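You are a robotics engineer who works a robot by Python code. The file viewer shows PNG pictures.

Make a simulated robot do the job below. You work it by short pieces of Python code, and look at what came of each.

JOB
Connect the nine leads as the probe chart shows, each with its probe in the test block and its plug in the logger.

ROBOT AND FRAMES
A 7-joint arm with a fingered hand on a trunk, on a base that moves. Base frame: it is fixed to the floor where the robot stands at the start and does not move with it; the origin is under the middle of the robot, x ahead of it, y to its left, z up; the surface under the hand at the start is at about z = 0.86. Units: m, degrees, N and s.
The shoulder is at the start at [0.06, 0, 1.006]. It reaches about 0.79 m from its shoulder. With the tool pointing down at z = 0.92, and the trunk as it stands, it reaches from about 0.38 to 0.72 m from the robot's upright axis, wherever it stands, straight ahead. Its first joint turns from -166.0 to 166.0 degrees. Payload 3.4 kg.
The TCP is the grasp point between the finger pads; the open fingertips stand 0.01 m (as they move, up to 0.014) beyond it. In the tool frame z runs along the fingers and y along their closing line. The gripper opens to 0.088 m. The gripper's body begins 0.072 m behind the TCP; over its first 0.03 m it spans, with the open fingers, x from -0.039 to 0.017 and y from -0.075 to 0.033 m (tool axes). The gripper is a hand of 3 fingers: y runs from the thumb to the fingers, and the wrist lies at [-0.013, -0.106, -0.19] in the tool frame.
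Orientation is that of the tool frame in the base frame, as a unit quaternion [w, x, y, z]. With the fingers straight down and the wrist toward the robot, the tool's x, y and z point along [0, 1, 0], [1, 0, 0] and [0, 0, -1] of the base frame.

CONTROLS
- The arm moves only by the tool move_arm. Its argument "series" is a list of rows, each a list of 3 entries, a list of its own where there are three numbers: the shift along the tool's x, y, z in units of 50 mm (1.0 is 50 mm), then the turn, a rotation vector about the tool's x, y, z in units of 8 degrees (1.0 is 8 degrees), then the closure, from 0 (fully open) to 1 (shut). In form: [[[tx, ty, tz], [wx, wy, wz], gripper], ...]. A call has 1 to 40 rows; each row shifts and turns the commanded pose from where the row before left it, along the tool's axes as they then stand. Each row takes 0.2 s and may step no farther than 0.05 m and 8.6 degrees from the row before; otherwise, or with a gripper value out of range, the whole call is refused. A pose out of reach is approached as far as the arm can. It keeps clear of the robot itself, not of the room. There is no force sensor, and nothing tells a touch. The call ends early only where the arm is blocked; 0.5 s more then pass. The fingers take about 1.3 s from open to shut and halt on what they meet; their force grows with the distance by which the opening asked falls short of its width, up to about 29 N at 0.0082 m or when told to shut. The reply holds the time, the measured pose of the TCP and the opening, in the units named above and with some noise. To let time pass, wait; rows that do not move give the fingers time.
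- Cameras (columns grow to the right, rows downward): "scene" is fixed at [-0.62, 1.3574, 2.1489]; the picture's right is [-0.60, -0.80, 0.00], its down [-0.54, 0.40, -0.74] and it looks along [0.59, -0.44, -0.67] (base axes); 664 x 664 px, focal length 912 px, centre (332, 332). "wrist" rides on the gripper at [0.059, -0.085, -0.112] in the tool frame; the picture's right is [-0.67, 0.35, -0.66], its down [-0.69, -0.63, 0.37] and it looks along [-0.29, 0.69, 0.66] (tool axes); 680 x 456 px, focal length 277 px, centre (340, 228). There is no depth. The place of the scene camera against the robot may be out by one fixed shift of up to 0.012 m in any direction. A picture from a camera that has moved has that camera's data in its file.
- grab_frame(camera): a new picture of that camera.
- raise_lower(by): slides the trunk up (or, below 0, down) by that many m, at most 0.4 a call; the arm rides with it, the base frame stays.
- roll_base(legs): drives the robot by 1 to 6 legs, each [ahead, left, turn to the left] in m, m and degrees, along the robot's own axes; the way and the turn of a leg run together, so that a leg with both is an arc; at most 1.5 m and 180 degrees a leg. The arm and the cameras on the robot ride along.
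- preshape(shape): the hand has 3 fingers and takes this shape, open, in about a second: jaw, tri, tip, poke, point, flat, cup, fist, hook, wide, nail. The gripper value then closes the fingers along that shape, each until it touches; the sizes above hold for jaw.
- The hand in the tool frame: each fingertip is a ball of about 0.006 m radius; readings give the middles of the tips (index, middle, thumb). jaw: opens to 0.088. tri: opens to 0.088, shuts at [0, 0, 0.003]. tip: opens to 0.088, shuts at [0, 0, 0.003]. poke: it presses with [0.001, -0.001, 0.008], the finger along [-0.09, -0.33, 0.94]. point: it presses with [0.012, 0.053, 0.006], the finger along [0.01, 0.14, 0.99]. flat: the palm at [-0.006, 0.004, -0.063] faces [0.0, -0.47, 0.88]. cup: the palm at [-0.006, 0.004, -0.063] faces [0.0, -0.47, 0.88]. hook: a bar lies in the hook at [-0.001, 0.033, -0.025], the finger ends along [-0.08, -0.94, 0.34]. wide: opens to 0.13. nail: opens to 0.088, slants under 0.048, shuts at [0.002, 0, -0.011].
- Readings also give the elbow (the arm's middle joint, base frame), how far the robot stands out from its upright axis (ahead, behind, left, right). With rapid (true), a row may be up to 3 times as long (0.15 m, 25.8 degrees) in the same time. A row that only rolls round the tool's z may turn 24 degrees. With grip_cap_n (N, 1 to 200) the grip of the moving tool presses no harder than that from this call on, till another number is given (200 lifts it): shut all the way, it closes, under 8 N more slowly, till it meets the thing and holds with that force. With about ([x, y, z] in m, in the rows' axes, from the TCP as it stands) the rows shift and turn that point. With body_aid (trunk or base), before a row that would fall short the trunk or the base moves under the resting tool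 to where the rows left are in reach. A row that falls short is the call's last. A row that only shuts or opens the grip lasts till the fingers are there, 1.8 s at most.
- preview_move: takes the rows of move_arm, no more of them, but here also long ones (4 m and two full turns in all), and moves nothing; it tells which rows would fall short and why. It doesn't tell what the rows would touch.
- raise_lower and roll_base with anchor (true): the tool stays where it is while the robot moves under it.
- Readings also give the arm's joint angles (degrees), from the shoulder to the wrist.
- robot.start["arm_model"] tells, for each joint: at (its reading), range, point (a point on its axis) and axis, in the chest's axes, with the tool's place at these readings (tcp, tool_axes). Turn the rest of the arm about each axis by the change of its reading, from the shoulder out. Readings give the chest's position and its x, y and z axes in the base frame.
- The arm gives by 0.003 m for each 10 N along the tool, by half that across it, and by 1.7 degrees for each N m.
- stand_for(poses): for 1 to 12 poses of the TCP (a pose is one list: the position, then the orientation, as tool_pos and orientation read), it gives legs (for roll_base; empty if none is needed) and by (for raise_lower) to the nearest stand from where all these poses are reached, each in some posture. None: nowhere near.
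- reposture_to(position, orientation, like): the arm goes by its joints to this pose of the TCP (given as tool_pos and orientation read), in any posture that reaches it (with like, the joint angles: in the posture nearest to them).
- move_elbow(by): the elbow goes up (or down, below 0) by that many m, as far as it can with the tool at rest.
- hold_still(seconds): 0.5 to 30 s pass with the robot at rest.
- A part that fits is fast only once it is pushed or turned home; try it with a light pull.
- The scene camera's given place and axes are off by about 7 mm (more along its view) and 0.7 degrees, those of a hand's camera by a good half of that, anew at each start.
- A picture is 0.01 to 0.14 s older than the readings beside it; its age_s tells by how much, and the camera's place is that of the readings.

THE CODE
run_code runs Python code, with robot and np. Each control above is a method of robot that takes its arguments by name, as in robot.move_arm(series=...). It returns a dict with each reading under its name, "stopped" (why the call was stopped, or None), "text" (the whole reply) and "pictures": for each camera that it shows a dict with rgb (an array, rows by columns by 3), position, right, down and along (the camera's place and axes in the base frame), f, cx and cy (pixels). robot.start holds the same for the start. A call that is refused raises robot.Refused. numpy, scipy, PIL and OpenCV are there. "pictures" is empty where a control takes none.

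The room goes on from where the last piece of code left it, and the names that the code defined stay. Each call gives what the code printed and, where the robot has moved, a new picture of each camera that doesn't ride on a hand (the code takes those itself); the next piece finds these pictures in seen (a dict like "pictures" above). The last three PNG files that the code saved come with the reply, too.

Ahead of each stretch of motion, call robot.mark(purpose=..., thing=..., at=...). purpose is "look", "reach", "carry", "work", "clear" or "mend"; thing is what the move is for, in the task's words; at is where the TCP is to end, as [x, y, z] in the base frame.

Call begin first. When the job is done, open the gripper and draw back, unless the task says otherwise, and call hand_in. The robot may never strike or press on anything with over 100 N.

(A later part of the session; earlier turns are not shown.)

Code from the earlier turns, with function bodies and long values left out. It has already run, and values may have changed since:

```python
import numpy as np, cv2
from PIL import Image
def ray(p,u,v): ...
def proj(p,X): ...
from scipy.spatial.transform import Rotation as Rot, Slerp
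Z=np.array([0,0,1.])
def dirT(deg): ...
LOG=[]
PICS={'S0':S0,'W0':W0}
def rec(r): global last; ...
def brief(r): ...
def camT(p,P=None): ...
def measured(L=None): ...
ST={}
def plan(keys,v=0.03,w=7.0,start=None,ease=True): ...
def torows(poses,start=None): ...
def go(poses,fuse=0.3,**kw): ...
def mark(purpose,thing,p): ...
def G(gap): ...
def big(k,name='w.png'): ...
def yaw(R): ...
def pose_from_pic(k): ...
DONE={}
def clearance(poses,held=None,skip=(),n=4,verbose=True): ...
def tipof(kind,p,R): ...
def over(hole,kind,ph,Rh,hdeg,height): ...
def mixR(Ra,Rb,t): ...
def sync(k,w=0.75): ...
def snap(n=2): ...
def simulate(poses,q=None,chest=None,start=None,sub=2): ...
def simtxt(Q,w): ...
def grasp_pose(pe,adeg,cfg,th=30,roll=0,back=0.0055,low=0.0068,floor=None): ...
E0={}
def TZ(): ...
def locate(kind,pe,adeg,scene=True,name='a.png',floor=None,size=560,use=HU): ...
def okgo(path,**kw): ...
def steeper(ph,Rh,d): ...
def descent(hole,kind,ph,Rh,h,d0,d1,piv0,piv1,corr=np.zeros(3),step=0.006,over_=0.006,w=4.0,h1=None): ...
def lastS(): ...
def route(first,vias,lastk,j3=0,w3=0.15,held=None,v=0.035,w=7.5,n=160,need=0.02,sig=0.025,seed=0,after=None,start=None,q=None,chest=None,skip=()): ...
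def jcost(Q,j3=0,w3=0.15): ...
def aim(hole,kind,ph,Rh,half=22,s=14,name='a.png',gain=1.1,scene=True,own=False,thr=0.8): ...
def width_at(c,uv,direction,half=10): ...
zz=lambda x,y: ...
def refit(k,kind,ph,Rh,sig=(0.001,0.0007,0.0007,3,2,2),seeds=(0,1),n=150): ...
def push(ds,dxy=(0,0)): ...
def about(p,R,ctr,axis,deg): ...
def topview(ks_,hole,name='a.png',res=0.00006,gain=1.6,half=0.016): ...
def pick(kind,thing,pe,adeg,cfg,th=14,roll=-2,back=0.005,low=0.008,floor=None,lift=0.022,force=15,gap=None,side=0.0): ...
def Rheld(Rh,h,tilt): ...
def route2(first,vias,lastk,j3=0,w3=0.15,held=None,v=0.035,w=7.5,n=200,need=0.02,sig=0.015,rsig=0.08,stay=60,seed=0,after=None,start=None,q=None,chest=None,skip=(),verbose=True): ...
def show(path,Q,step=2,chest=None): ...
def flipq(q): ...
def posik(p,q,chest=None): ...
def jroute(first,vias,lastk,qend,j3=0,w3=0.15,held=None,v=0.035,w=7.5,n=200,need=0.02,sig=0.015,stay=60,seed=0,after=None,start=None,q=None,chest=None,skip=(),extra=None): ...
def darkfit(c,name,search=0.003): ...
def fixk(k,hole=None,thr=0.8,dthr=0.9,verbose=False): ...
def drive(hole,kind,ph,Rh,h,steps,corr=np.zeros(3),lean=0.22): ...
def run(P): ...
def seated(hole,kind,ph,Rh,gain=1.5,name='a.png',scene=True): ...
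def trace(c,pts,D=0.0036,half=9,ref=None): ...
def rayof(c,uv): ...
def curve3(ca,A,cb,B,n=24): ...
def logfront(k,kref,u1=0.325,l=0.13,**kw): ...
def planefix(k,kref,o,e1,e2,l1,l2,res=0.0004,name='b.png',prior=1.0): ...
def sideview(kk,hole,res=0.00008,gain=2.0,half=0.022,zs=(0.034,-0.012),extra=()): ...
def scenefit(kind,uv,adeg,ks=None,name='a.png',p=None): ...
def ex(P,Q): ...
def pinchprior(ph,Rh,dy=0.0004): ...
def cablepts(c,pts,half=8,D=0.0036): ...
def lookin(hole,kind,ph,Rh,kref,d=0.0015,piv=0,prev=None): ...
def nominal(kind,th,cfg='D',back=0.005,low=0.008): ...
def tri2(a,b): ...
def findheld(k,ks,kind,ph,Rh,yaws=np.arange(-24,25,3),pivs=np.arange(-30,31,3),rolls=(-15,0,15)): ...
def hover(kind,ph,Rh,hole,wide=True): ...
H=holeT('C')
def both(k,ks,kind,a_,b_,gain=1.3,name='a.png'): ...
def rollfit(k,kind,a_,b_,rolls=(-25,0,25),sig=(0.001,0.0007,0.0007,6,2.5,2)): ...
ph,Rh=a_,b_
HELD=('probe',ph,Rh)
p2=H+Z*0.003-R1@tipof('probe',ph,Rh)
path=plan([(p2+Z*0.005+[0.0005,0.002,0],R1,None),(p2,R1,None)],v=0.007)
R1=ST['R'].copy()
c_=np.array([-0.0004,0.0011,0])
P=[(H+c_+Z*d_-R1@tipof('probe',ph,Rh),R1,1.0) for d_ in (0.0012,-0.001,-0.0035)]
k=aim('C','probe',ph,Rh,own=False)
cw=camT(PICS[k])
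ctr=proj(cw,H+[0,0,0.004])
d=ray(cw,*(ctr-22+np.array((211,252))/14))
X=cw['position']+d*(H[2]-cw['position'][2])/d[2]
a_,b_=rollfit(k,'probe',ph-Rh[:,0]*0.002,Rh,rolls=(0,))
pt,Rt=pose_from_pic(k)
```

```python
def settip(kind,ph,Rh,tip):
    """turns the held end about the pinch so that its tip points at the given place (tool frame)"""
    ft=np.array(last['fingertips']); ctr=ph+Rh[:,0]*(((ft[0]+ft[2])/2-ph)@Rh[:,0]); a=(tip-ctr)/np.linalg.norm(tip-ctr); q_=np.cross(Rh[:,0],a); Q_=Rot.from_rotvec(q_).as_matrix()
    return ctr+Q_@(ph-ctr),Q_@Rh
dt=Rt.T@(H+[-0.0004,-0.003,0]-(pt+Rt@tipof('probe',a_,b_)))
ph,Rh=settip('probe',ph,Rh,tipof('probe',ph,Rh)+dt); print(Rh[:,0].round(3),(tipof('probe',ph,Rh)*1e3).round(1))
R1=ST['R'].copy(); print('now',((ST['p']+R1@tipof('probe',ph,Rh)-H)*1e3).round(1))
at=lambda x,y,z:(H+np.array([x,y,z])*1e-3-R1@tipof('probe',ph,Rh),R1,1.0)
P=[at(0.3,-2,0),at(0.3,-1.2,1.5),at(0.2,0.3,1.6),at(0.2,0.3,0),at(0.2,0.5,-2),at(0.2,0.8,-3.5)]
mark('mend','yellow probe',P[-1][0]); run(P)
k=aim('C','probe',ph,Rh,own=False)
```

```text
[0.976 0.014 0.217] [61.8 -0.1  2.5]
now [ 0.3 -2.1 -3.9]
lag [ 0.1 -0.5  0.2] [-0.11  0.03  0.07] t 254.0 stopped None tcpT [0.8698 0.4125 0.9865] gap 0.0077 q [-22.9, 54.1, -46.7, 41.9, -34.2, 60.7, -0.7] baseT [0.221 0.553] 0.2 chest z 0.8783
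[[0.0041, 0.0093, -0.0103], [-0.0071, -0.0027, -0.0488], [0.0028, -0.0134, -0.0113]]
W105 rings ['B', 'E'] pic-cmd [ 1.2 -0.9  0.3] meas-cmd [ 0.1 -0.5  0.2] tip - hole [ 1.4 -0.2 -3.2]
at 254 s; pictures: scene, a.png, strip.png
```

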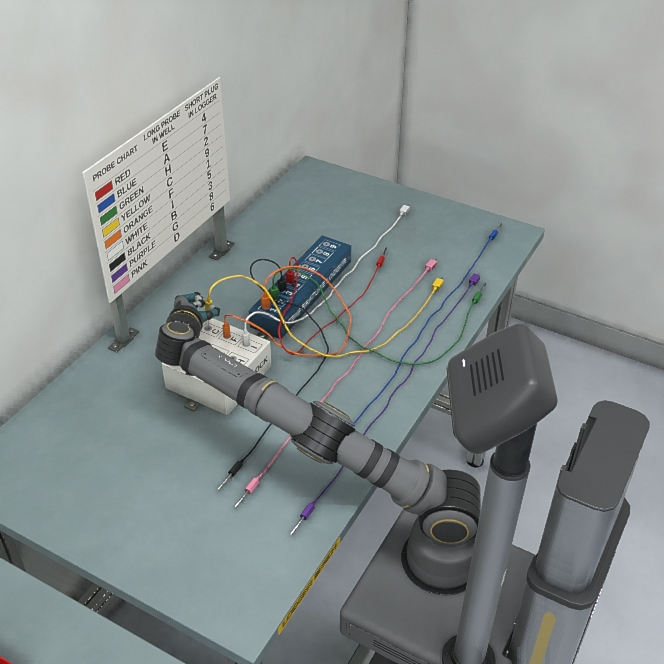

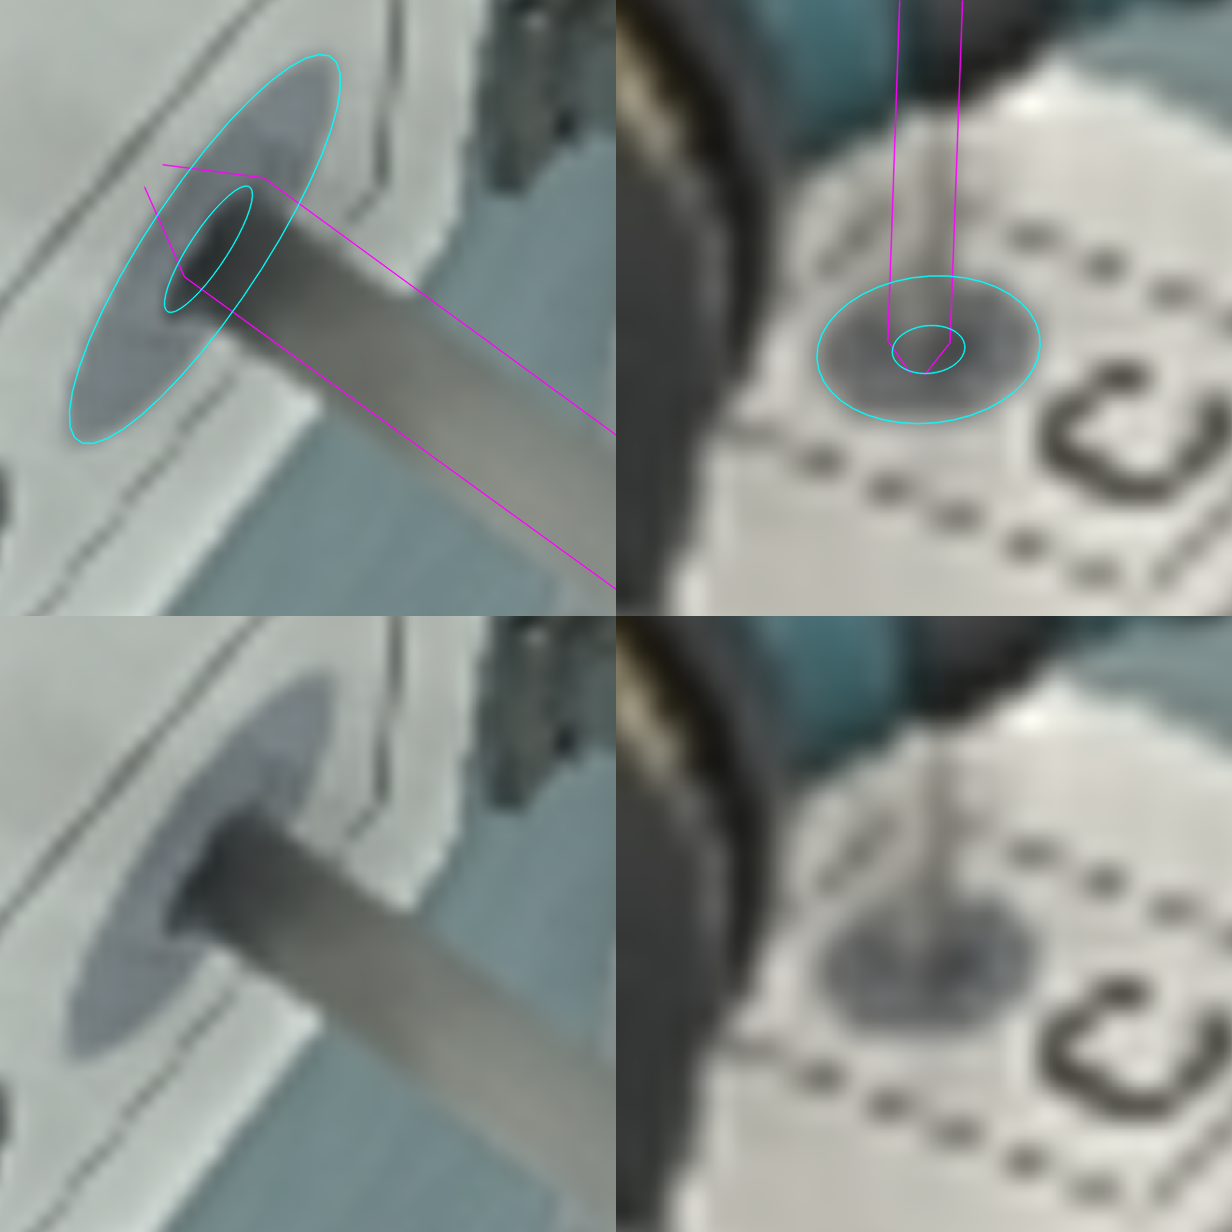

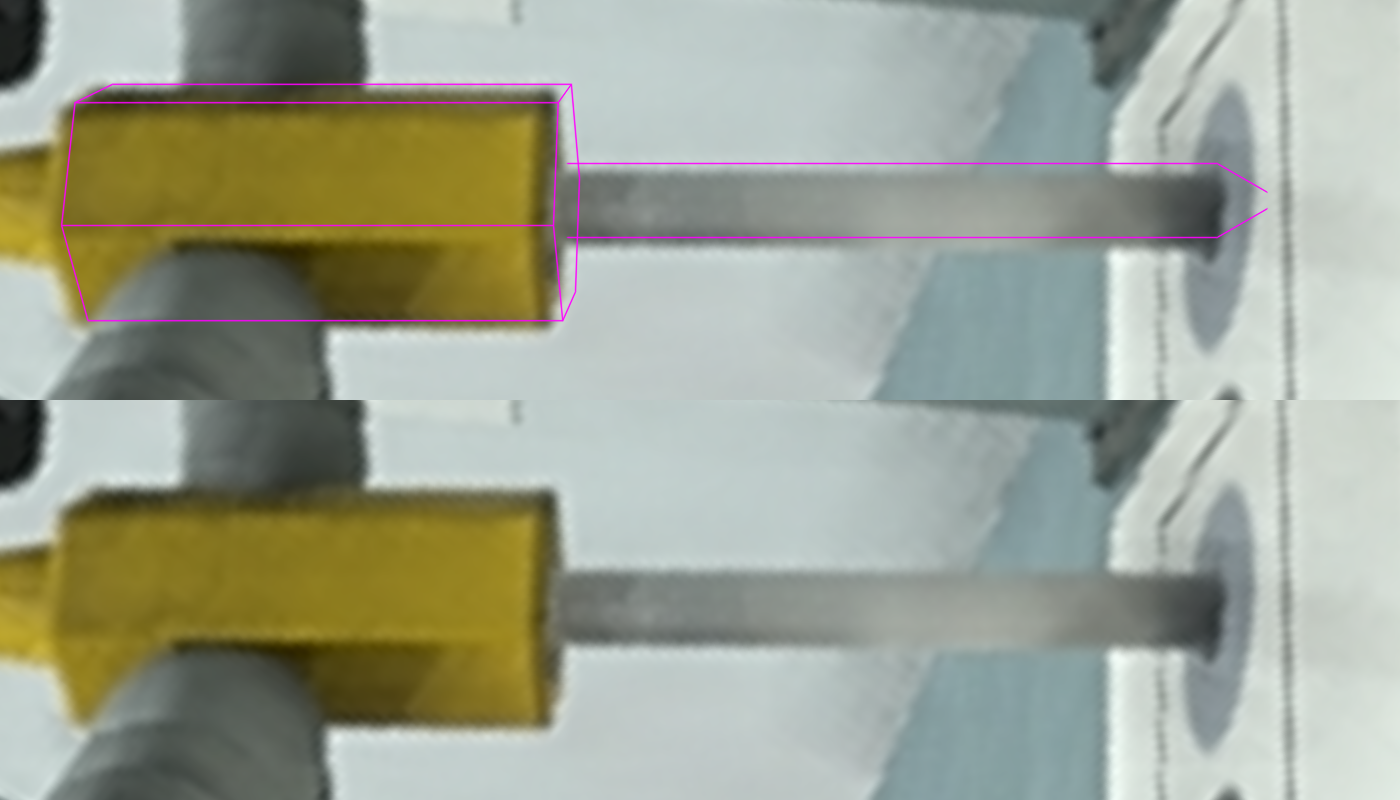

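```python
sync(k,0.7); ph=ph+[-0.0006,-0.0006,-0.0003]
th0=np.degrees(np.arcsin(Rh[2,0])); dip=np.degrees(np.arcsin(-ST['R'][2,2])); pv0=dip-th0; pv1=30-th0; print(th0,dip)
hh=np.degrees(np.arctan2(ST['R'][1,2],ST['R'][0,2])); print(hh); h=-104.5
pa,Ra=over('C','probe',*steeper(ph,Rh,pv0),hh,-0.007)
P=[(0.5*(ST['p']+pa)-Z*0.0005,mixR(ST['R'],Ra,0.5),1.0),(pa,Ra,1.0)]+descent('C','probe',ph,Rh,h,0.007,0.042,pv0,pv1,over_=0.0055)
clearance(P,None,n=5); Q,m_=simulate(P); print(simtxt(Q,m_))
r=robot.preview_move(series=torows(P)); print(r['text'][:80])
if 'every row' in r['text']:
    mark('work','yellow probe',P[-1][0]); run(P)
    ph2,Rh2=steeper(ph,Rh,pv1); k,face=seated('C','probe',ph2,Rh2); big(k)
```

```text
12.53667045600164 19.648108916930244
-102.99021092226528
clear: orange arc 1mm tip_@0, block 2mm camera@9, in F 3mm tip_@7, tail F 9mm tip_@7, white arc 42mm tip_@0
end [-21.  54. -43.  43. -28.  61.   3.] j1 -23..-20 j4 36..43 j5 -34..-28 j6 61..65 j7 -2..3 step 4 miss 0
every row is in reach
fingertips at the last pose, as now bent (base frame): [[0
lag [-1.1  0.1  2.4] [0.09 0.   0.03] t 256.4 stopped None tcpT [0.8718 0.4192 0.9416] gap 0.0074 q [-21.0, 53.7, -42.4, 43.2, -28.5, 60.8, 2.5] baseT [0.221 0.553] 0.2 chest z 0.8783
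[[0.0031, 0.008, -0.0119], [-0.007, -0.0025, -0.0501], [0.0019, -0.0108, -0.0126]]
W106 rings ['A', 'D'] pic-cmd [-1.2  0.2  2.4] face - hole [-0.3 -0.1  5.3] axis [-0.016  0.023 -1.   ] in hand [ -1.2  -0.4 -13. ] score 101
at 256 s; pictures: scene, a.png, w.png
```

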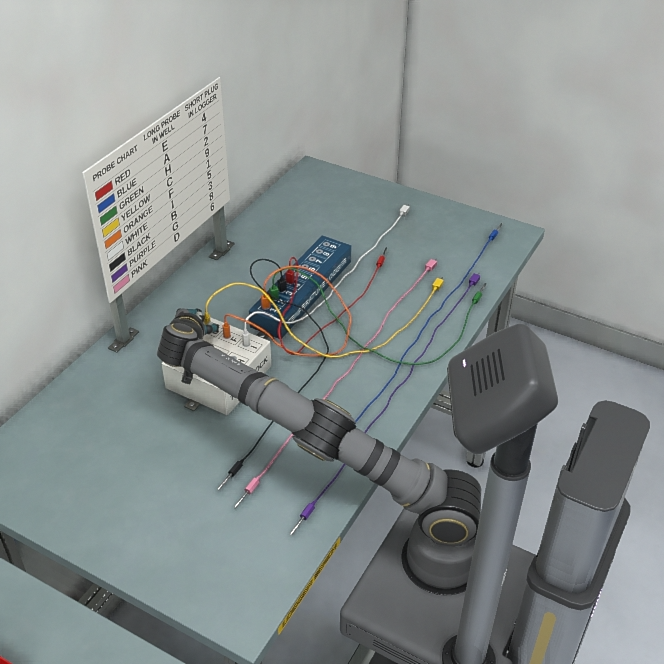

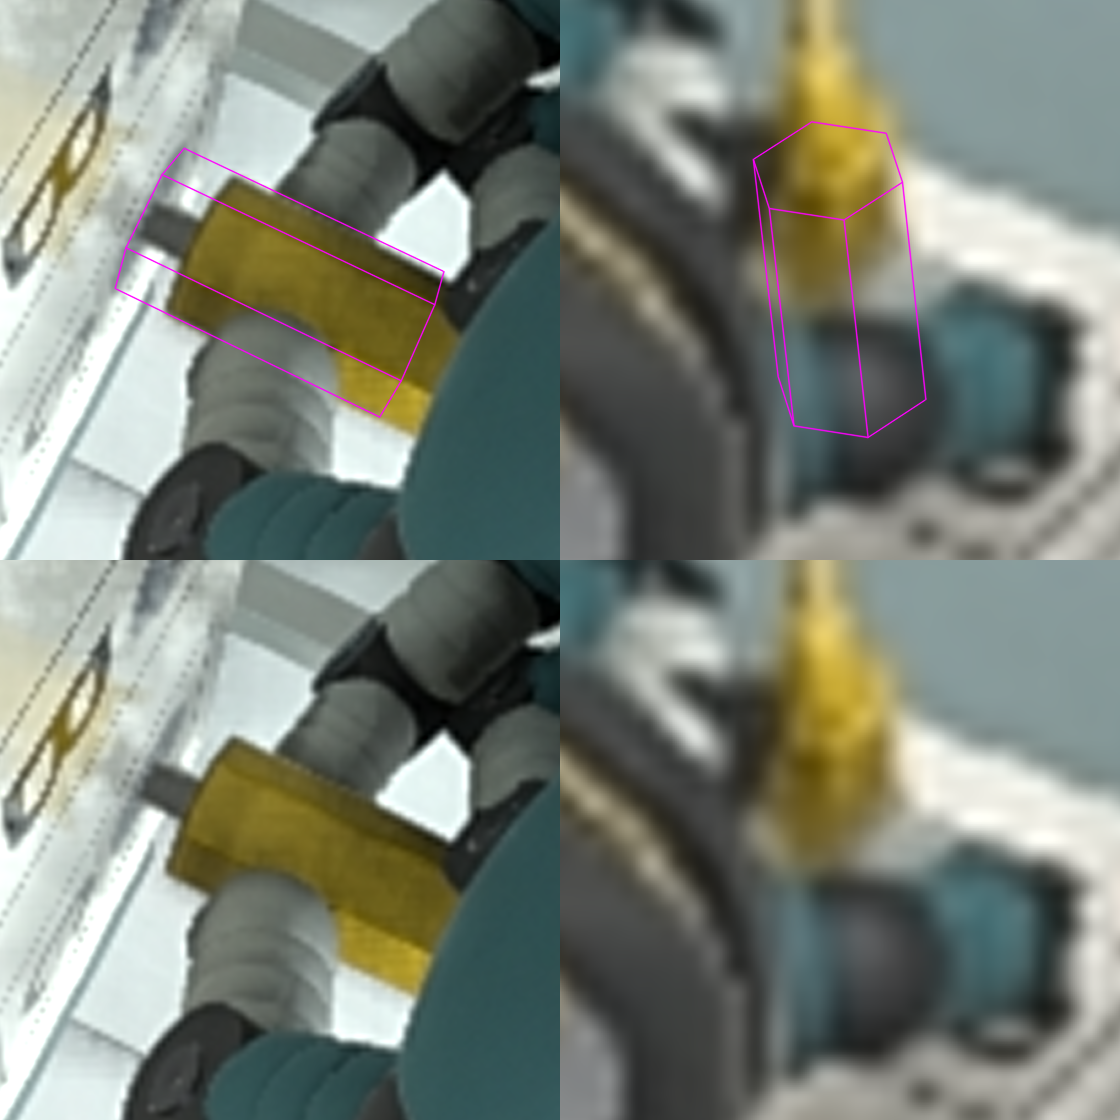

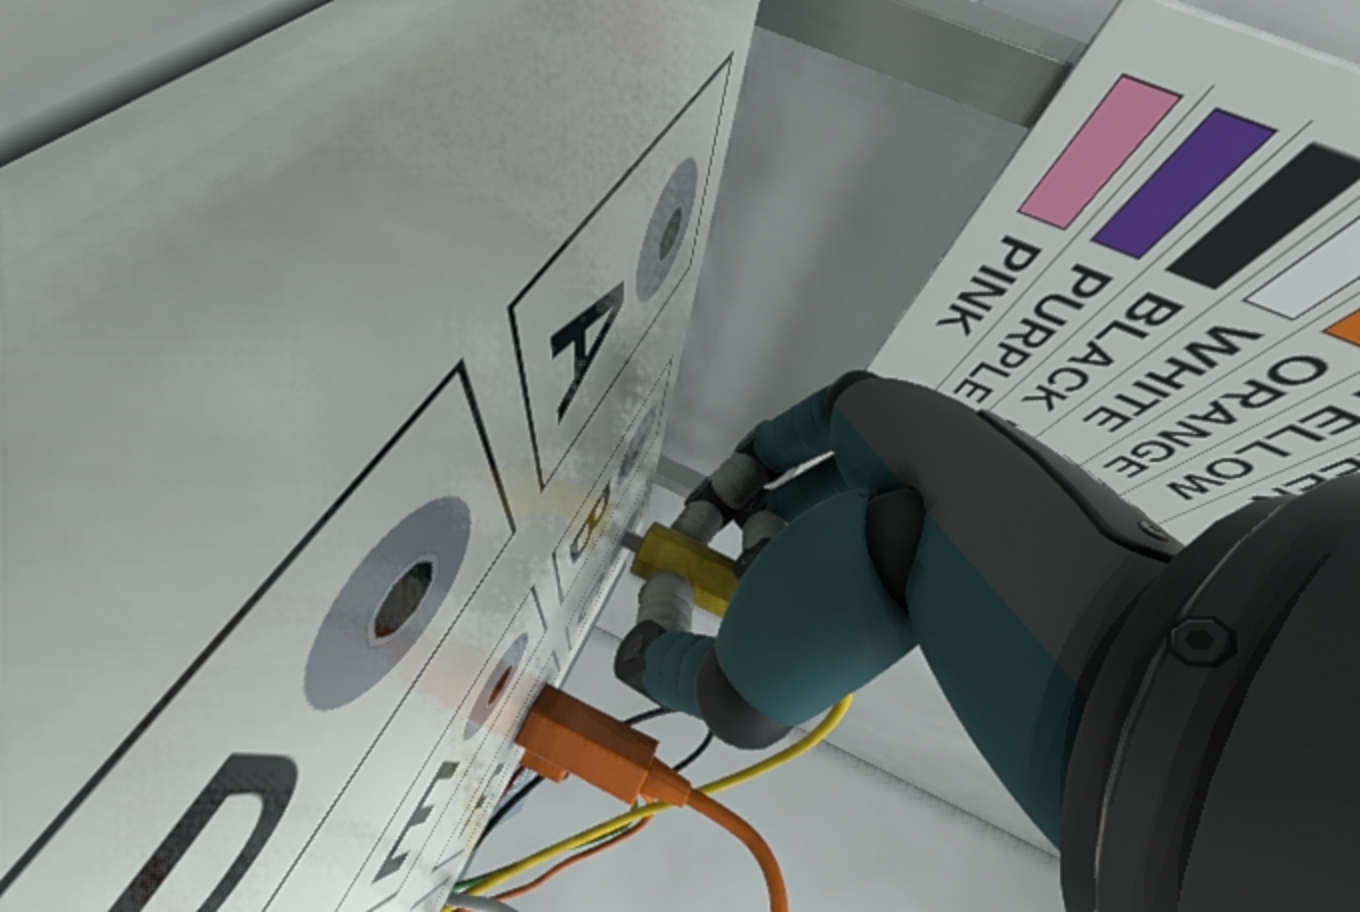

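```python
pt,Rt=pose_from_pic(k); kA=k
ph3=np.array([-0.0012,-0.0010,-0.0130]); Rh3=steeper(ph,Rh,pv1)[1]
P=drive('C','probe',ph3,Rh3,h,[(0.0367,0.002,0),(0.0367,0.002,0),(0.038,0.004,2),(0.040,0.005,4),(0.042,0.0055,6)],corr=np.array([0.0008,0,0]),lean=0.0)
print(((P[0][0]-ST['p'])*1e3).round(1)); clearance([(p+Z*0.004,R,g) for p,R,g in P[-2:]],None,n=5)
mark('work','yellow probe',P[-1][0])
r=rec(robot.move_arm(series=torows(P),grip_cap_n=26)); ST['p'],ST['R']=P[-1][0],P[-1][1]; print('lag',((measured()[0]-ST['p'])*1e3).round(1)); brief(r); print(last['fingertips'])
k,face=seated('C','probe',*steeper(ph3,Rh3,6))
```

```text
[0.3 0.4 0.5]
clear: block 1mm itip@1, in F 3mm tip_@0, orange arc 6mm tip_@0, tail F 9mm tip_@0, white arc 46mm tip_@0
lag [-2.3 -0.3  6.2]
t 257.7 stopped None tcpT [0.8718 0.4195 0.9361] gap 0.0043 q [-19.4, 52.1, -40.1, 43.5, -25.4, 60.4, 2.8] baseT [0.221 0.553] 0.2 chest z 0.8777
[[0.0033, 0.0083, -0.0092], [-0.007, -0.0025, -0.0501], [0.0, -0.0113, -0.0125]]
W107 rings ['A', 'D', 'E*'] pic-cmd [-1.7 -0.3  5.4] face - hole [-0.6  0.3 -0.3] axis [ 0.006  0.015 -1.   ] in hand [ -0.7  -0.9 -13.5] score 68
at 258 s; pictures: scene, a.png
```

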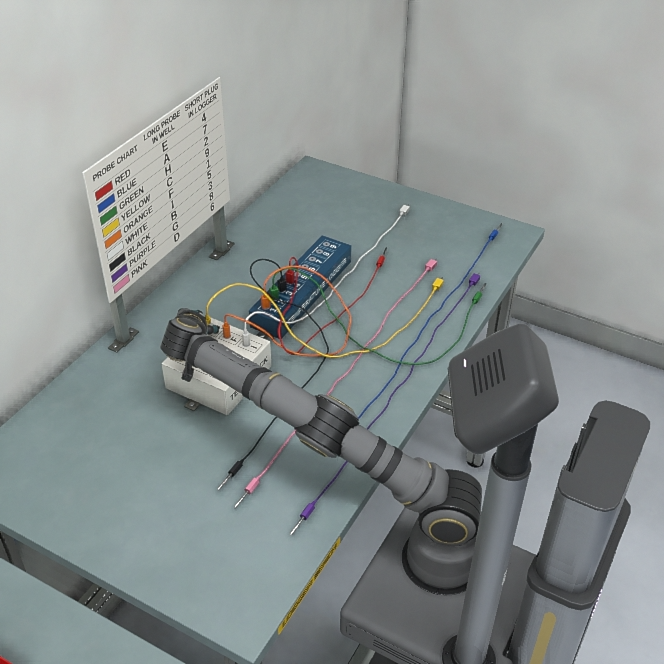

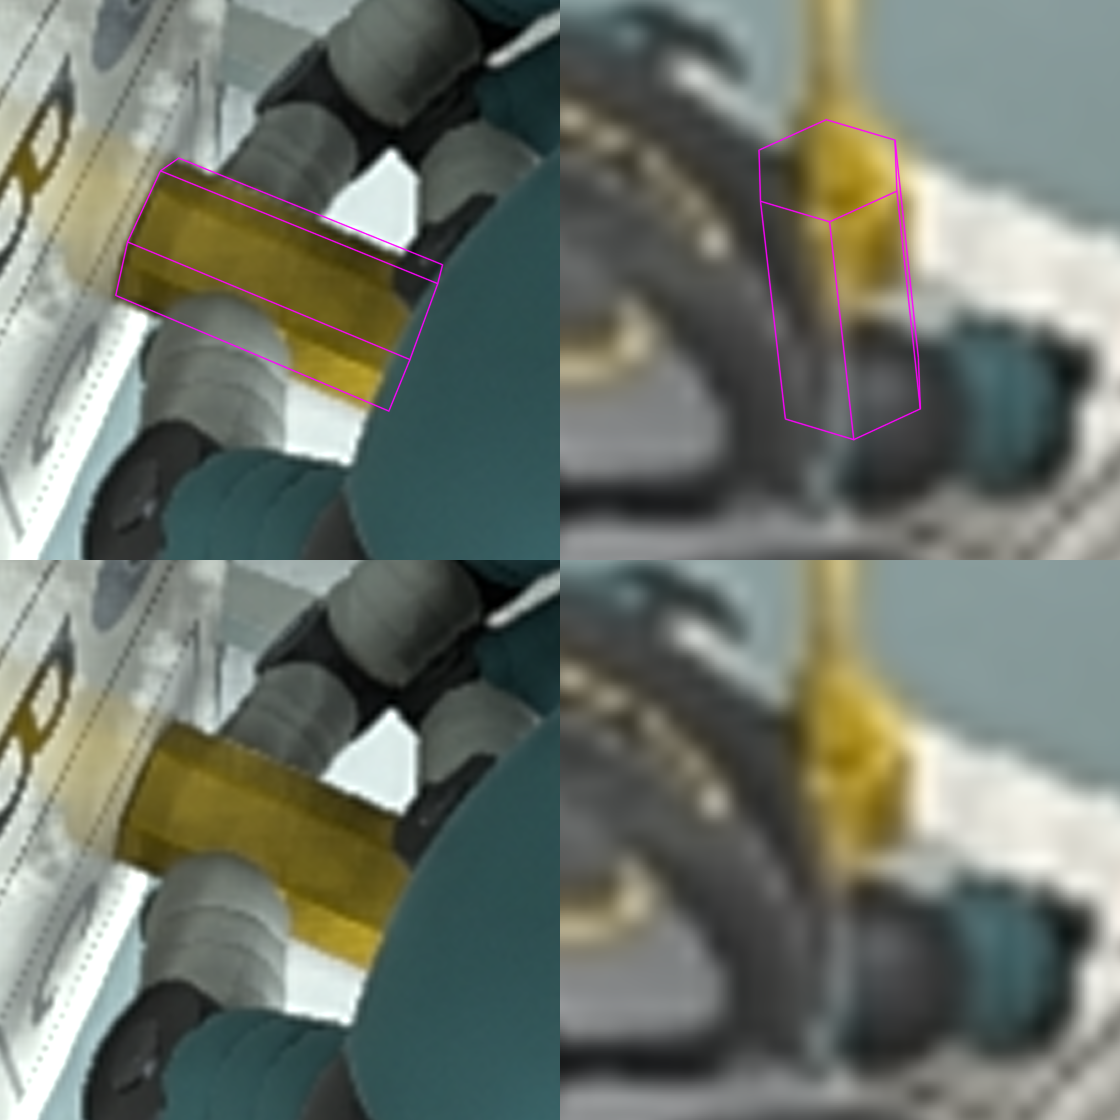

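```python
def pull(thing,up=0.003,cap=15,off=(0,0,0)):
    pm=measured()[0]+off; R=ST['R']; P=[(0.5*(pm+ST['p']),R,1.0),(pm,R,1.0),(pm+Z*up/2,R,1.0),(pm+Z*up,R,1.0)]
    mark('work',thing,P[-1][0]); r=rec(robot.move_arm(series=torows(P),grip_cap_n=cap)); ST['p']=P[-1][0]
    print('lag',((measured()[0]-ST['p'])*1e3).round(1),end=' '); brief(r); print(last['fingertips'])
pull('yellow probe',0.0035,15,(0.0008,0,0))
k,face=seated('C','probe',*steeper(ph3,Rh3,6))
```

```text
lag [-0.3 -0.5 -2.8] t 258.7 stopped None tcpT [0.8718 0.4188 0.9367] gap 0.0045 q [-19.0, 51.6, -39.8, 43.2, -25.0, 60.8, 1.9] baseT [0.221 0.553] 0.2 chest z 0.8792
[[0.0033, 0.0083, -0.0092], [-0.0076, -0.0015, -0.0485], [0.0028, -0.0107, -0.0115]]
W108 rings ['A', 'D', 'E'] pic-cmd [-0.2 -0.4 -2.2] face - hole [-0.2 -0.5  0. ] axis [ 0.025 -0.003 -1.   ] in hand [  0.8  -0.8 -12.5] score 90
at 259 s; pictures: scene, a.png
```

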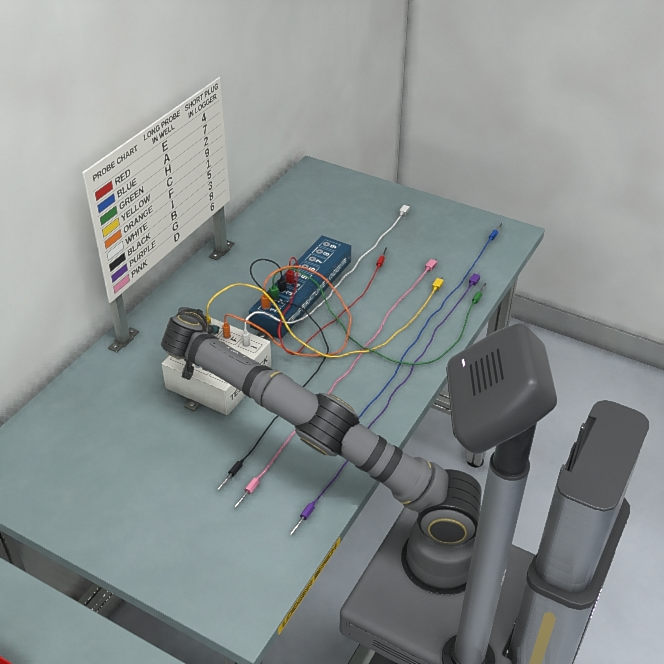

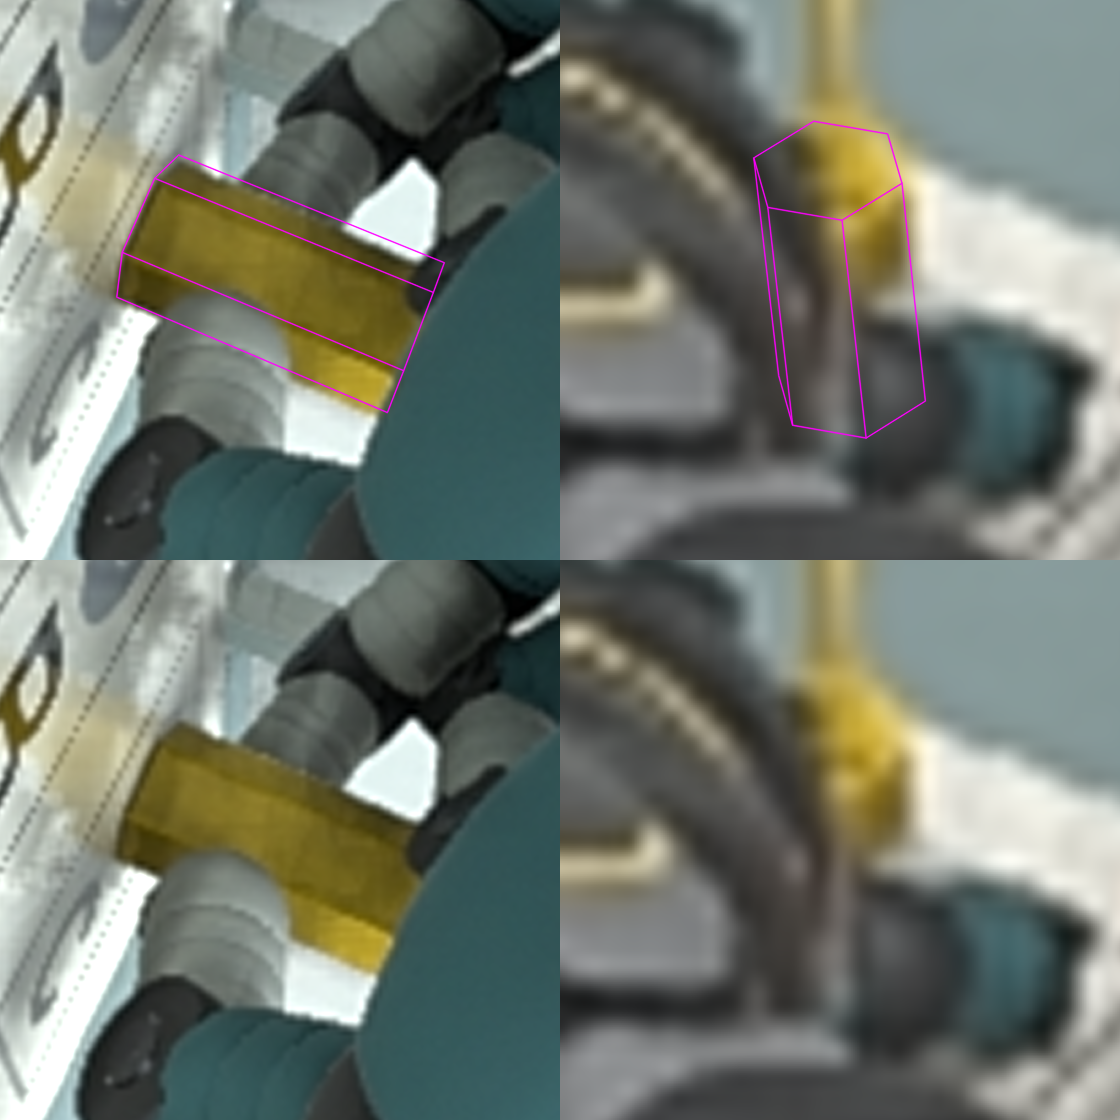

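```python
DONE['C']='yellow'
pe1,Re=E0['black probe']; pe1,ad1=scenefit('probe',None,yaw(Re),p=pe1)
pg,Rg=grasp_pose(pe1,ad1,'D',th=20,roll=0,back=0.006,low=0.006)
g0=G(0.022); p0,R0=ST['p']-Z*0.002,ST['R'].copy(); hb=-dirT(h); s0=(p0,R0,g0)
first=[(p0+hb*0.012+Z*0.007,R0,g0),(p0+hb*0.038+Z*0.03,R0,g0)]; best=None
for seed in (0,1):
    P_,Q_=route(first,[(np.array([0.835,0.545,1.005]),0.25),(np.array([0.72,0.64,0.965]),0.75)],[(pg+Z*0.05,Rg,g0),(pg+Z*0.028,Rg,g0)],start=s0,n=130,seed=seed,sig=0.015)
    c_=jcost(Q_)+0.5*len(P_)
    if best is None or c_<best[2]: best=(P_,Q_,c_)
path,Q,c=best; show(path,Q); clearance(path,n=6)
```

```text
probe [([0.6569, 0.6623, 0.8661], np.float64(90.3), 74), ([0.6563, 0.663, 0.8661], np.float64(87.4), 70)]
route 15 rows cost 32.6 short 0.0 vias [[0.791, 0.576, 0.964, 0.428], [0.693, 0.669, 0.937, 0.56]]
end [-12. 112.   6. -98.   6. 126.  20.] j1 -19..-3 j4 -98..38 j5 -25..7 j6 64..129 j7 -4..20 step 25 miss 7 elbow [0.5  0.61 0.75]
route 16 rows cost 31.1 short 0.0 vias [[0.844, 0.509, 0.991, 0.367], [0.682, 0.64, 0.965, 1.291]]
end [-12. 112.   6. -98.   6. 126.  20.] j1 -19..3 j4 -98..38 j5 -25..10 j6 64..131 j7 -10..20 step 26 miss 8 elbow [0.5  0.61 0.75]
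[0.876 0.434 0.945] h -105 dip 36 [-19.  53. -39.  38. -25.  64.   2.] [0.5  0.61 1.01]
[0.871 0.491 0.967] h -104 dip 41 [-10.  67. -34.  -0. -18.  86.  -4.] [0.53 0.58 0.95]
[0.835 0.532 0.966] h -102 dip 56 [ -4.  75. -26. -27. -11. 100.  -2.] [0.54 0.56 0.92]
[0.794 0.571 0.964] h -102 dip 70 [ -3.  80. -18. -43.  -6. 111.   2.] [0.54 0.56 0.89]
[0.749 0.624 0.957] h -125 dip 80 [ -6.  84. -11. -54.  -0. 120.   6.] [0.54 0.57 0.87]
[0.699 0.668 0.94 ] h 158 dip 81 [-10.  91.  -3. -68.   6. 127.  10.] [0.54 0.6  0.84]
[0.665 0.662 0.92 ] h 99 dip 73 [-12. 102.   4. -88.   6. 129.  18.] [0.52 0.61 0.79]
[0.657 0.659 0.883] h 90 dip 70 [-12. 112.   6. -98.   6. 126.  20.] [0.5  0.61 0.75]
clear: in C -4mm itip@0, tail C 0mm itip@0, in F 6mm tip_@0, orange arc 9mm tip_@0, block 9mm itip@0, tail F 12mm tip_@0
at 259 s; pictures: a.png
```

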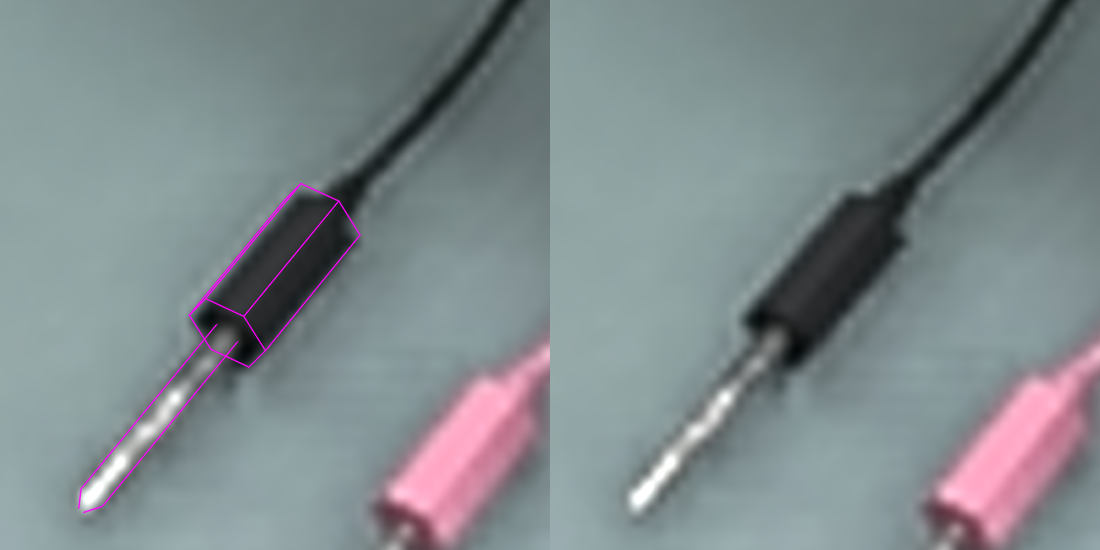

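```python
def Rz(d): return Rot.from_rotvec([0,0,d],degrees=True).as_matrix()
first=[(p0+hb*0.014+Z*0.004,Rz(1.5)@R0,g0),(p0+[-0.004,0.042,0.018],Rz(9)@R0,g0)]; best=None
for seed in (0,1):
    P_,Q_=route(first,[(np.array([0.81,0.535,0.995]),0.25),(np.array([0.71,0.63,0.965]),0.72)],[(pg+Z*0.05,Rg,g0),(pg+Z*0.028,Rg,g0)],start=s0,n=130,seed=seed,sig=0.015)
    c_=jcost(Q_)+0.5*len(P_)
    if best is None or c_<best[2]: best=(P_,Q_,c_)
path,Q,c=best; show(path,Q,1); clearance(path,n=6)
```

```text
route 14 rows cost 25.1 short 0.0 vias [[0.824, 0.529, 0.979, 0.275], [0.709, 0.615, 0.938, 0.815]]
end [-34. -16. -25. 126.   9.  29.   8.] j1 -34..-21 j4 43..126 j5 -28..9 j6 29..65 j7 -2..10 step 13 miss 0 elbow [0.26 0.52 1.14]
route 14 rows cost 25.6 short 0.0 vias [[0.813, 0.546, 0.984, 0.285], [0.706, 0.63, 0.937, 0.698]]
end [-36. -16. -26. 126.   8.  29.   9.] j1 -36..-21 j4 43..126 j5 -28..8 j6 29..61 j7 -0..10 step 12 miss 0 elbow [0.26 0.52 1.14]
[0.876 0.435 0.941] h -103 dip 36 [-21.  51. -40.  43. -25.  61.   2.] [0.5  0.61 1.02]
[0.869 0.461 0.955] h -96 dip 36 [-28.  43. -41.  56. -28.  53.   1.] [0.47 0.63 1.05]
[0.855 0.49  0.967] h -94 dip 42 [-30.  38. -38.  58. -26.  55.  -1.] [0.45 0.62 1.07]
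[0.84  0.511 0.976] h -96 dip 49 [-29.  34. -35.  57. -21.  60.  -2.] [0.44 0.62 1.08]
[0.823 0.53  0.979] h -99 dip 56 [-29.  30. -33.  59. -16.  63.  -2.] [0.43 0.61 1.09]
[0.804 0.548 0.977] h -103 dip 63 [-29.  26. -32.  63. -12.  64.  -1.] [0.41 0.61 1.1 ]
[0.785 0.562 0.971] h -112 dip 70 [-29.  21. -30.  67.  -8.  65.  -1.] [0.4  0.6  1.11]
[0.764 0.576 0.964] h -128 dip 75 [-29.  17. -29.  73.  -4.  64.   0.] [0.38 0.59 1.12]
[0.742 0.59  0.954] h -157 dip 79 [-29.  11. -28.  81.   1.  62.   1.] [0.36 0.58 1.13]
[0.718 0.607 0.943] h 161 dip 80 [-30.   4. -27.  91.   4.  57.   3.] [0.33 0.56 1.14]
[0.693 0.628 0.932] h 122 dip 78 [-32.  -5. -26. 103.   5.  50.   6.] [0.3  0.55 1.14]
[0.67  0.648 0.921] h 99 dip 73 [-33. -13. -24. 115.   6.  40.  10.] [0.27 0.53 1.14]
[0.657 0.659 0.895] h 90 dip 70 [-34. -16. -24. 124.   8.  31.   9.] [0.25 0.52 1.14]
[0.657 0.659 0.883] h 90 dip 70 [-34. -16. -25. 126.   9.  29.   8.] [0.26 0.52 1.14]
clear: in C -4mm itip@0, tail C 0mm itip@0, in F 6mm tip_@0, block 8mm itip@0, orange arc 9mm tip_@0, tail F 12mm tip_@0
at 259 s; pictures: none, as the robot has not moved
```

```python
mark('clear','yellow probe',first[-1][0])
ok=go([(p0,R0,1.0),(p0,R0,g0)],fuse=0); print(last['fingertips'])
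mark('reach','black probe',pg+Z*0.028)
if ok and okgo(path,fuse=0.5):
    k,pe1,ad1=locate('probe',pe1,ad1); big(k)
Image.fromarray(PICS[lastS()]['rgb']).crop((150,200,480,480)).resize((1320,1120),Image.BICUBIC).save('s.png')
```

```text
rows 2 err mm [-2.6  3.6  4.5] deg [-0.1  -0.23  0.03] t 260.5 stopped None tcpT [0.8706 0.4236 0.942 ] gap 0.0226 q [-19.8, 51.0, -40.1, 44.1, -25.3, 60.5, 2.4] baseT [0.221 0.553] 0.2 chest z 0.879
time: 260.5
tool_pos: [0.621, 0.7428, 0.942]
orientation: [0.347, 0.57, 0.684, -0.294]
finger_gap: 0.0226
shape: nail
fingertips: [[0.0012, 0.0169, -0.0101], [-0.0074, -0.0037, -0.0402], [0.0019, -0.0184, -0.0117]]
joint angles: [-19.8, 51.0, -40.1, 44.1, -25.3, 60.5, 2.4]
elbow: [0.2045, 0.7587, 1.0184]
joints allow a turn about the tool's z of: [40.0, -20.0]
trunk travel left (down, up): [-0.352, 0.238]
robot x, y, heading: [-0.0244, 0.5951, 24.4]
stands out: [0.705, 0.275, 0.277, 0.27]
chest position: [-0.0261, 0.5959, 0.879]
chest axes: [[0.9114, 0.4115, 0.001], [-0.4115, 0.9114, -0.0015], [-0.0015, 0.001, 1.0]]
[[0.0012, 0.0169, -0.0101], [-0.0074, -0.0037, -0.0402], [0.0019, -0.0184, -0.0117]]
at 261 s; pictures: scene, s.png
```

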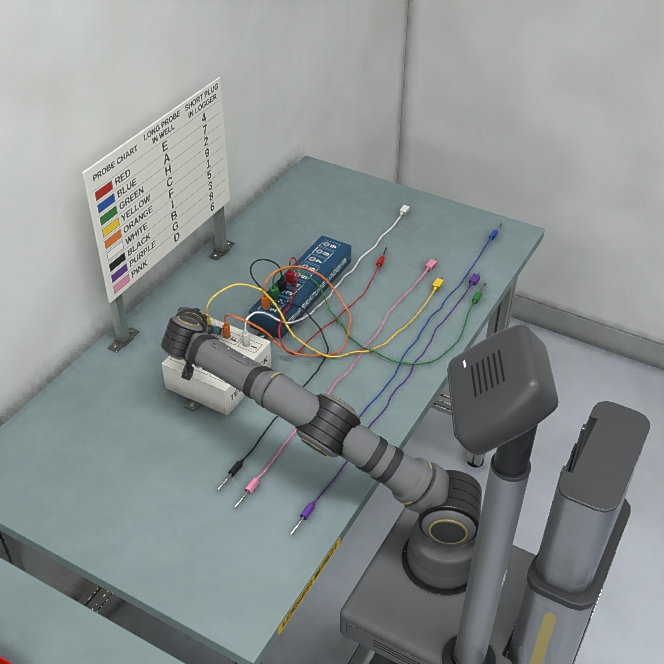

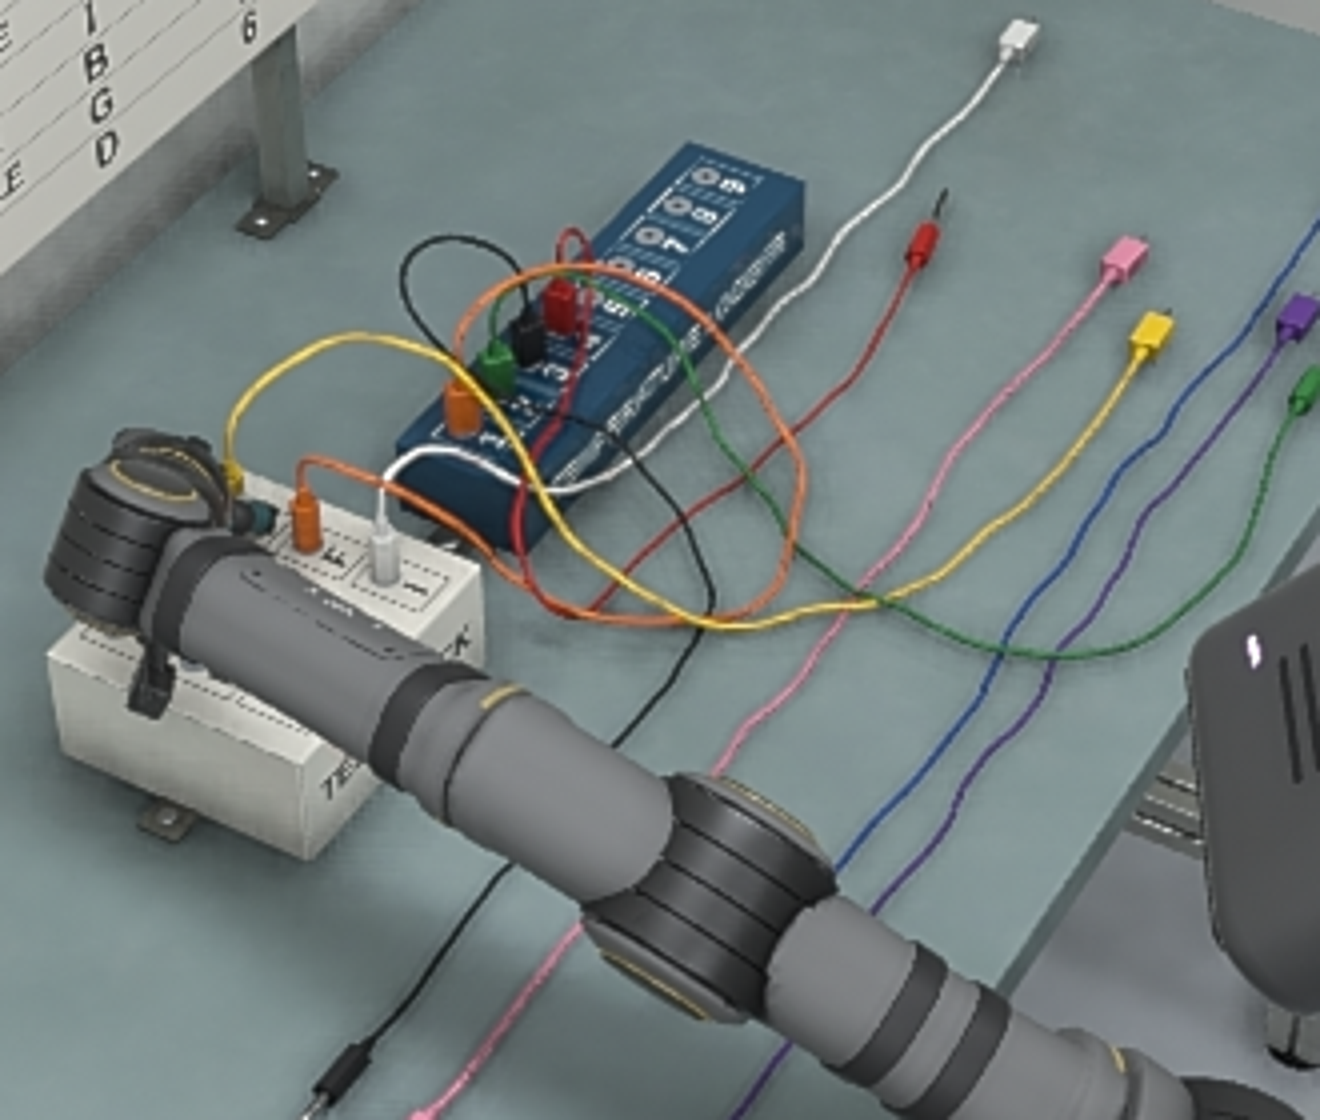

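```python
k=snap(4); print(fixk(k)); big(k); Image.fromarray(np.hstack([sideview(k,'C',gain=1.3),sideview(k,'F',gain=1.3)])).save('a.png')
for L in LOG[-6:]: print(round(L['t'],1),measured(L)[0].round(4),L['cmd'][0].round(4) if 'cmd' in L else None)
```

```text
['A', 'B', 'D', 'E']
252.2 [0.869  0.4099 0.9868] None
254.0 [0.8703 0.4135 0.9853] None
256.4 [0.8725 0.42   0.9413] None
257.7 [0.8718 0.4205 0.9356] None
258.7 [0.8723 0.42   0.9364] None
260.5 [0.8701 0.4241 0.9416] [0.8726 0.4205 0.9371]
at 261 s; pictures: w.png, a.png
```

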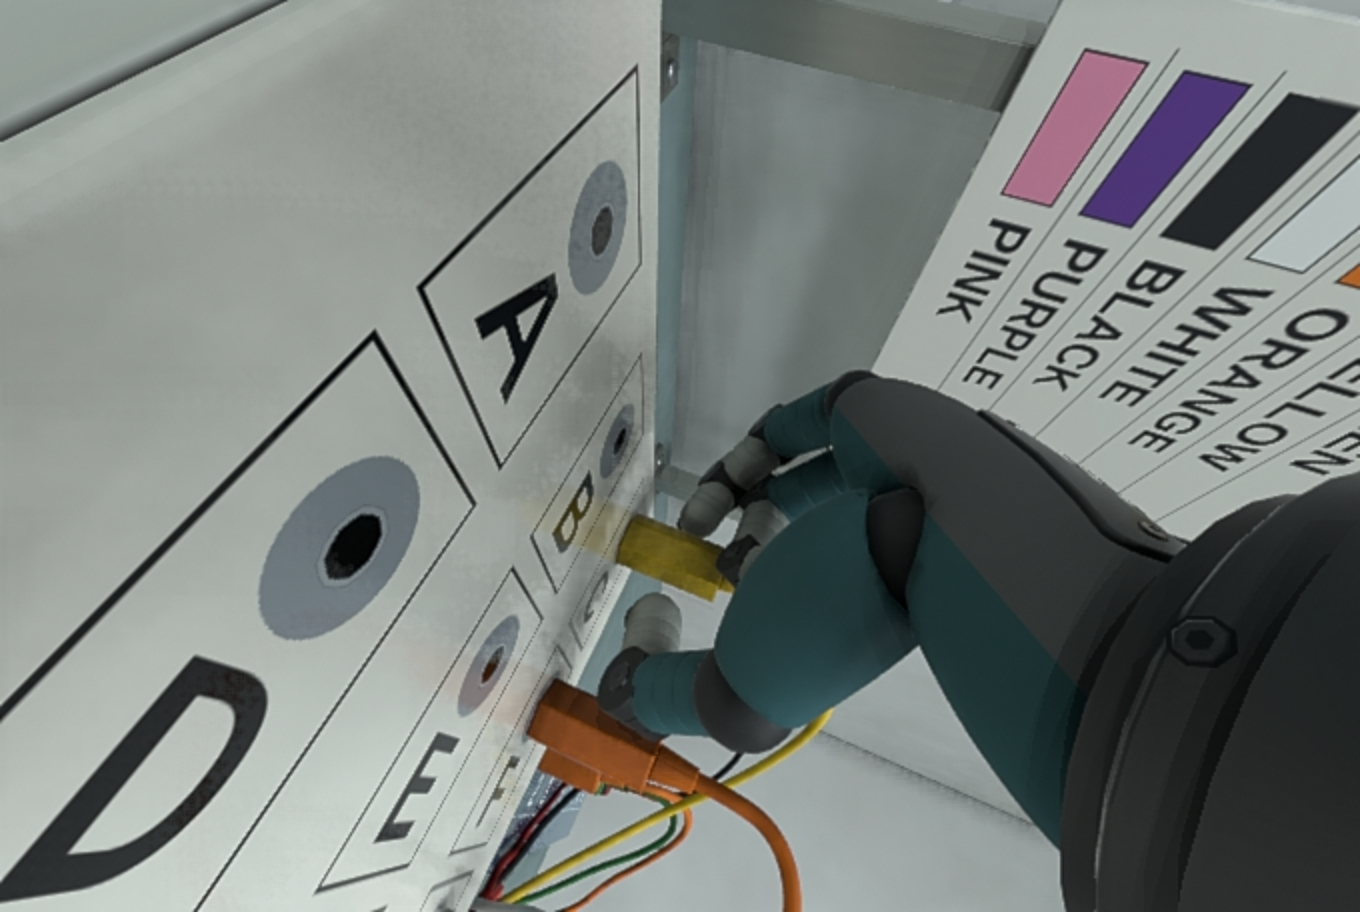

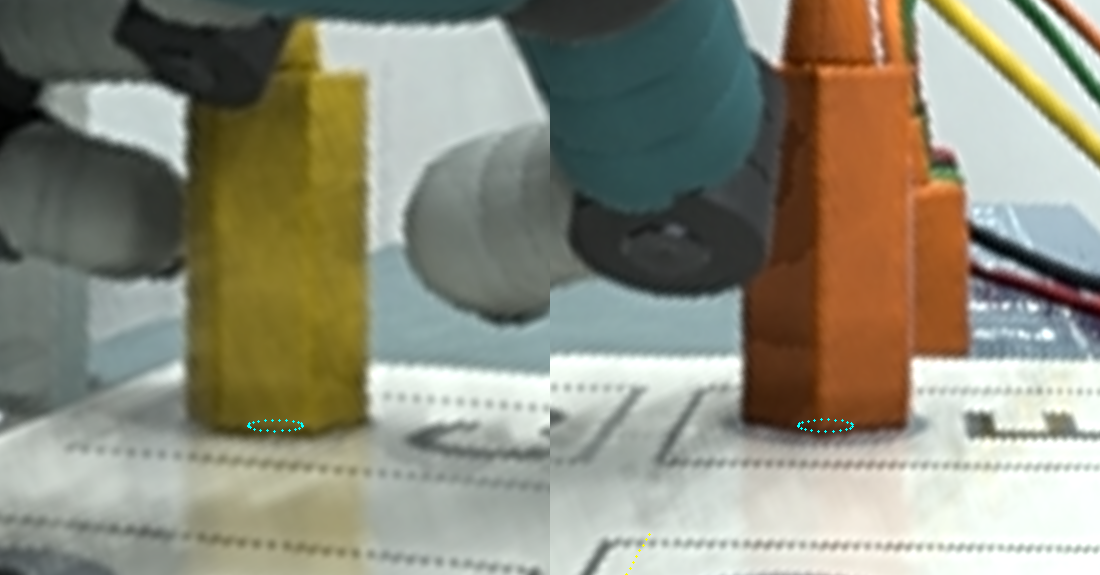

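```python
sync(k,0.6); p0,R0=ST['p'].copy(),ST['R'].copy()
first=[(p0+hb*0.012+[0.001,0,0.003],Rz(1.5)@R0,g0),(p0+[-0.002,0.039,0.015],Rz(9)@R0,g0)]
path=plan(first+[(np.array([0.824,0.529,0.981]),mixR(first[-1][1],Rg,0.275),None),(np.array([0.709,0.617,0.942]),mixR(first[-1][1],Rg,0.81),None),(pg+Z*0.05,Rg,g0),(pg+Z*0.028,Rg,g0)],v=0.035,w=7.5)
clearance(path,n=6); Q,m_=simulate(path); print(simtxt(Q,m_))
mark('reach','black probe',pg+Z*0.028)
if okgo(path,fuse=0.5):
    k,pe1,ad1=locate('probe',pe1,ad1); big(k)
```

```text
clear: in C -6mm itip@0, tail C -2mm itip@0, in F 7mm tip_@0, block 11mm itip@0, orange arc 11mm tip_@0, tail F 13mm tip_@0
end [-41. -16. -31. 125.   6.  29.  11.] j1 -41..-21 j4 43..125 j5 -28..6 j6 29..61 j7 0..13 step 12 miss 0
rows 14 err mm [ 1.7 -1.4 -2.9] deg [0.06 0.16 0.06] t 264.7 stopped None tcpT [0.6586 0.6576 0.8796] gap 0.0221 q [-38.0, -15.6, -29.1, 125.6, 8.4, 28.7, 7.8] baseT [0.221 0.553] 0.2 chest z 0.8786
W110 rings 2 pic-cmd [ 1.4 -0.5 -1. ] end [0.6578 0.6633 0.8661] 89.7 moved [0.9 1. ] -0.5 score 61
at 265 s; pictures: scene, a.png, w.png
```

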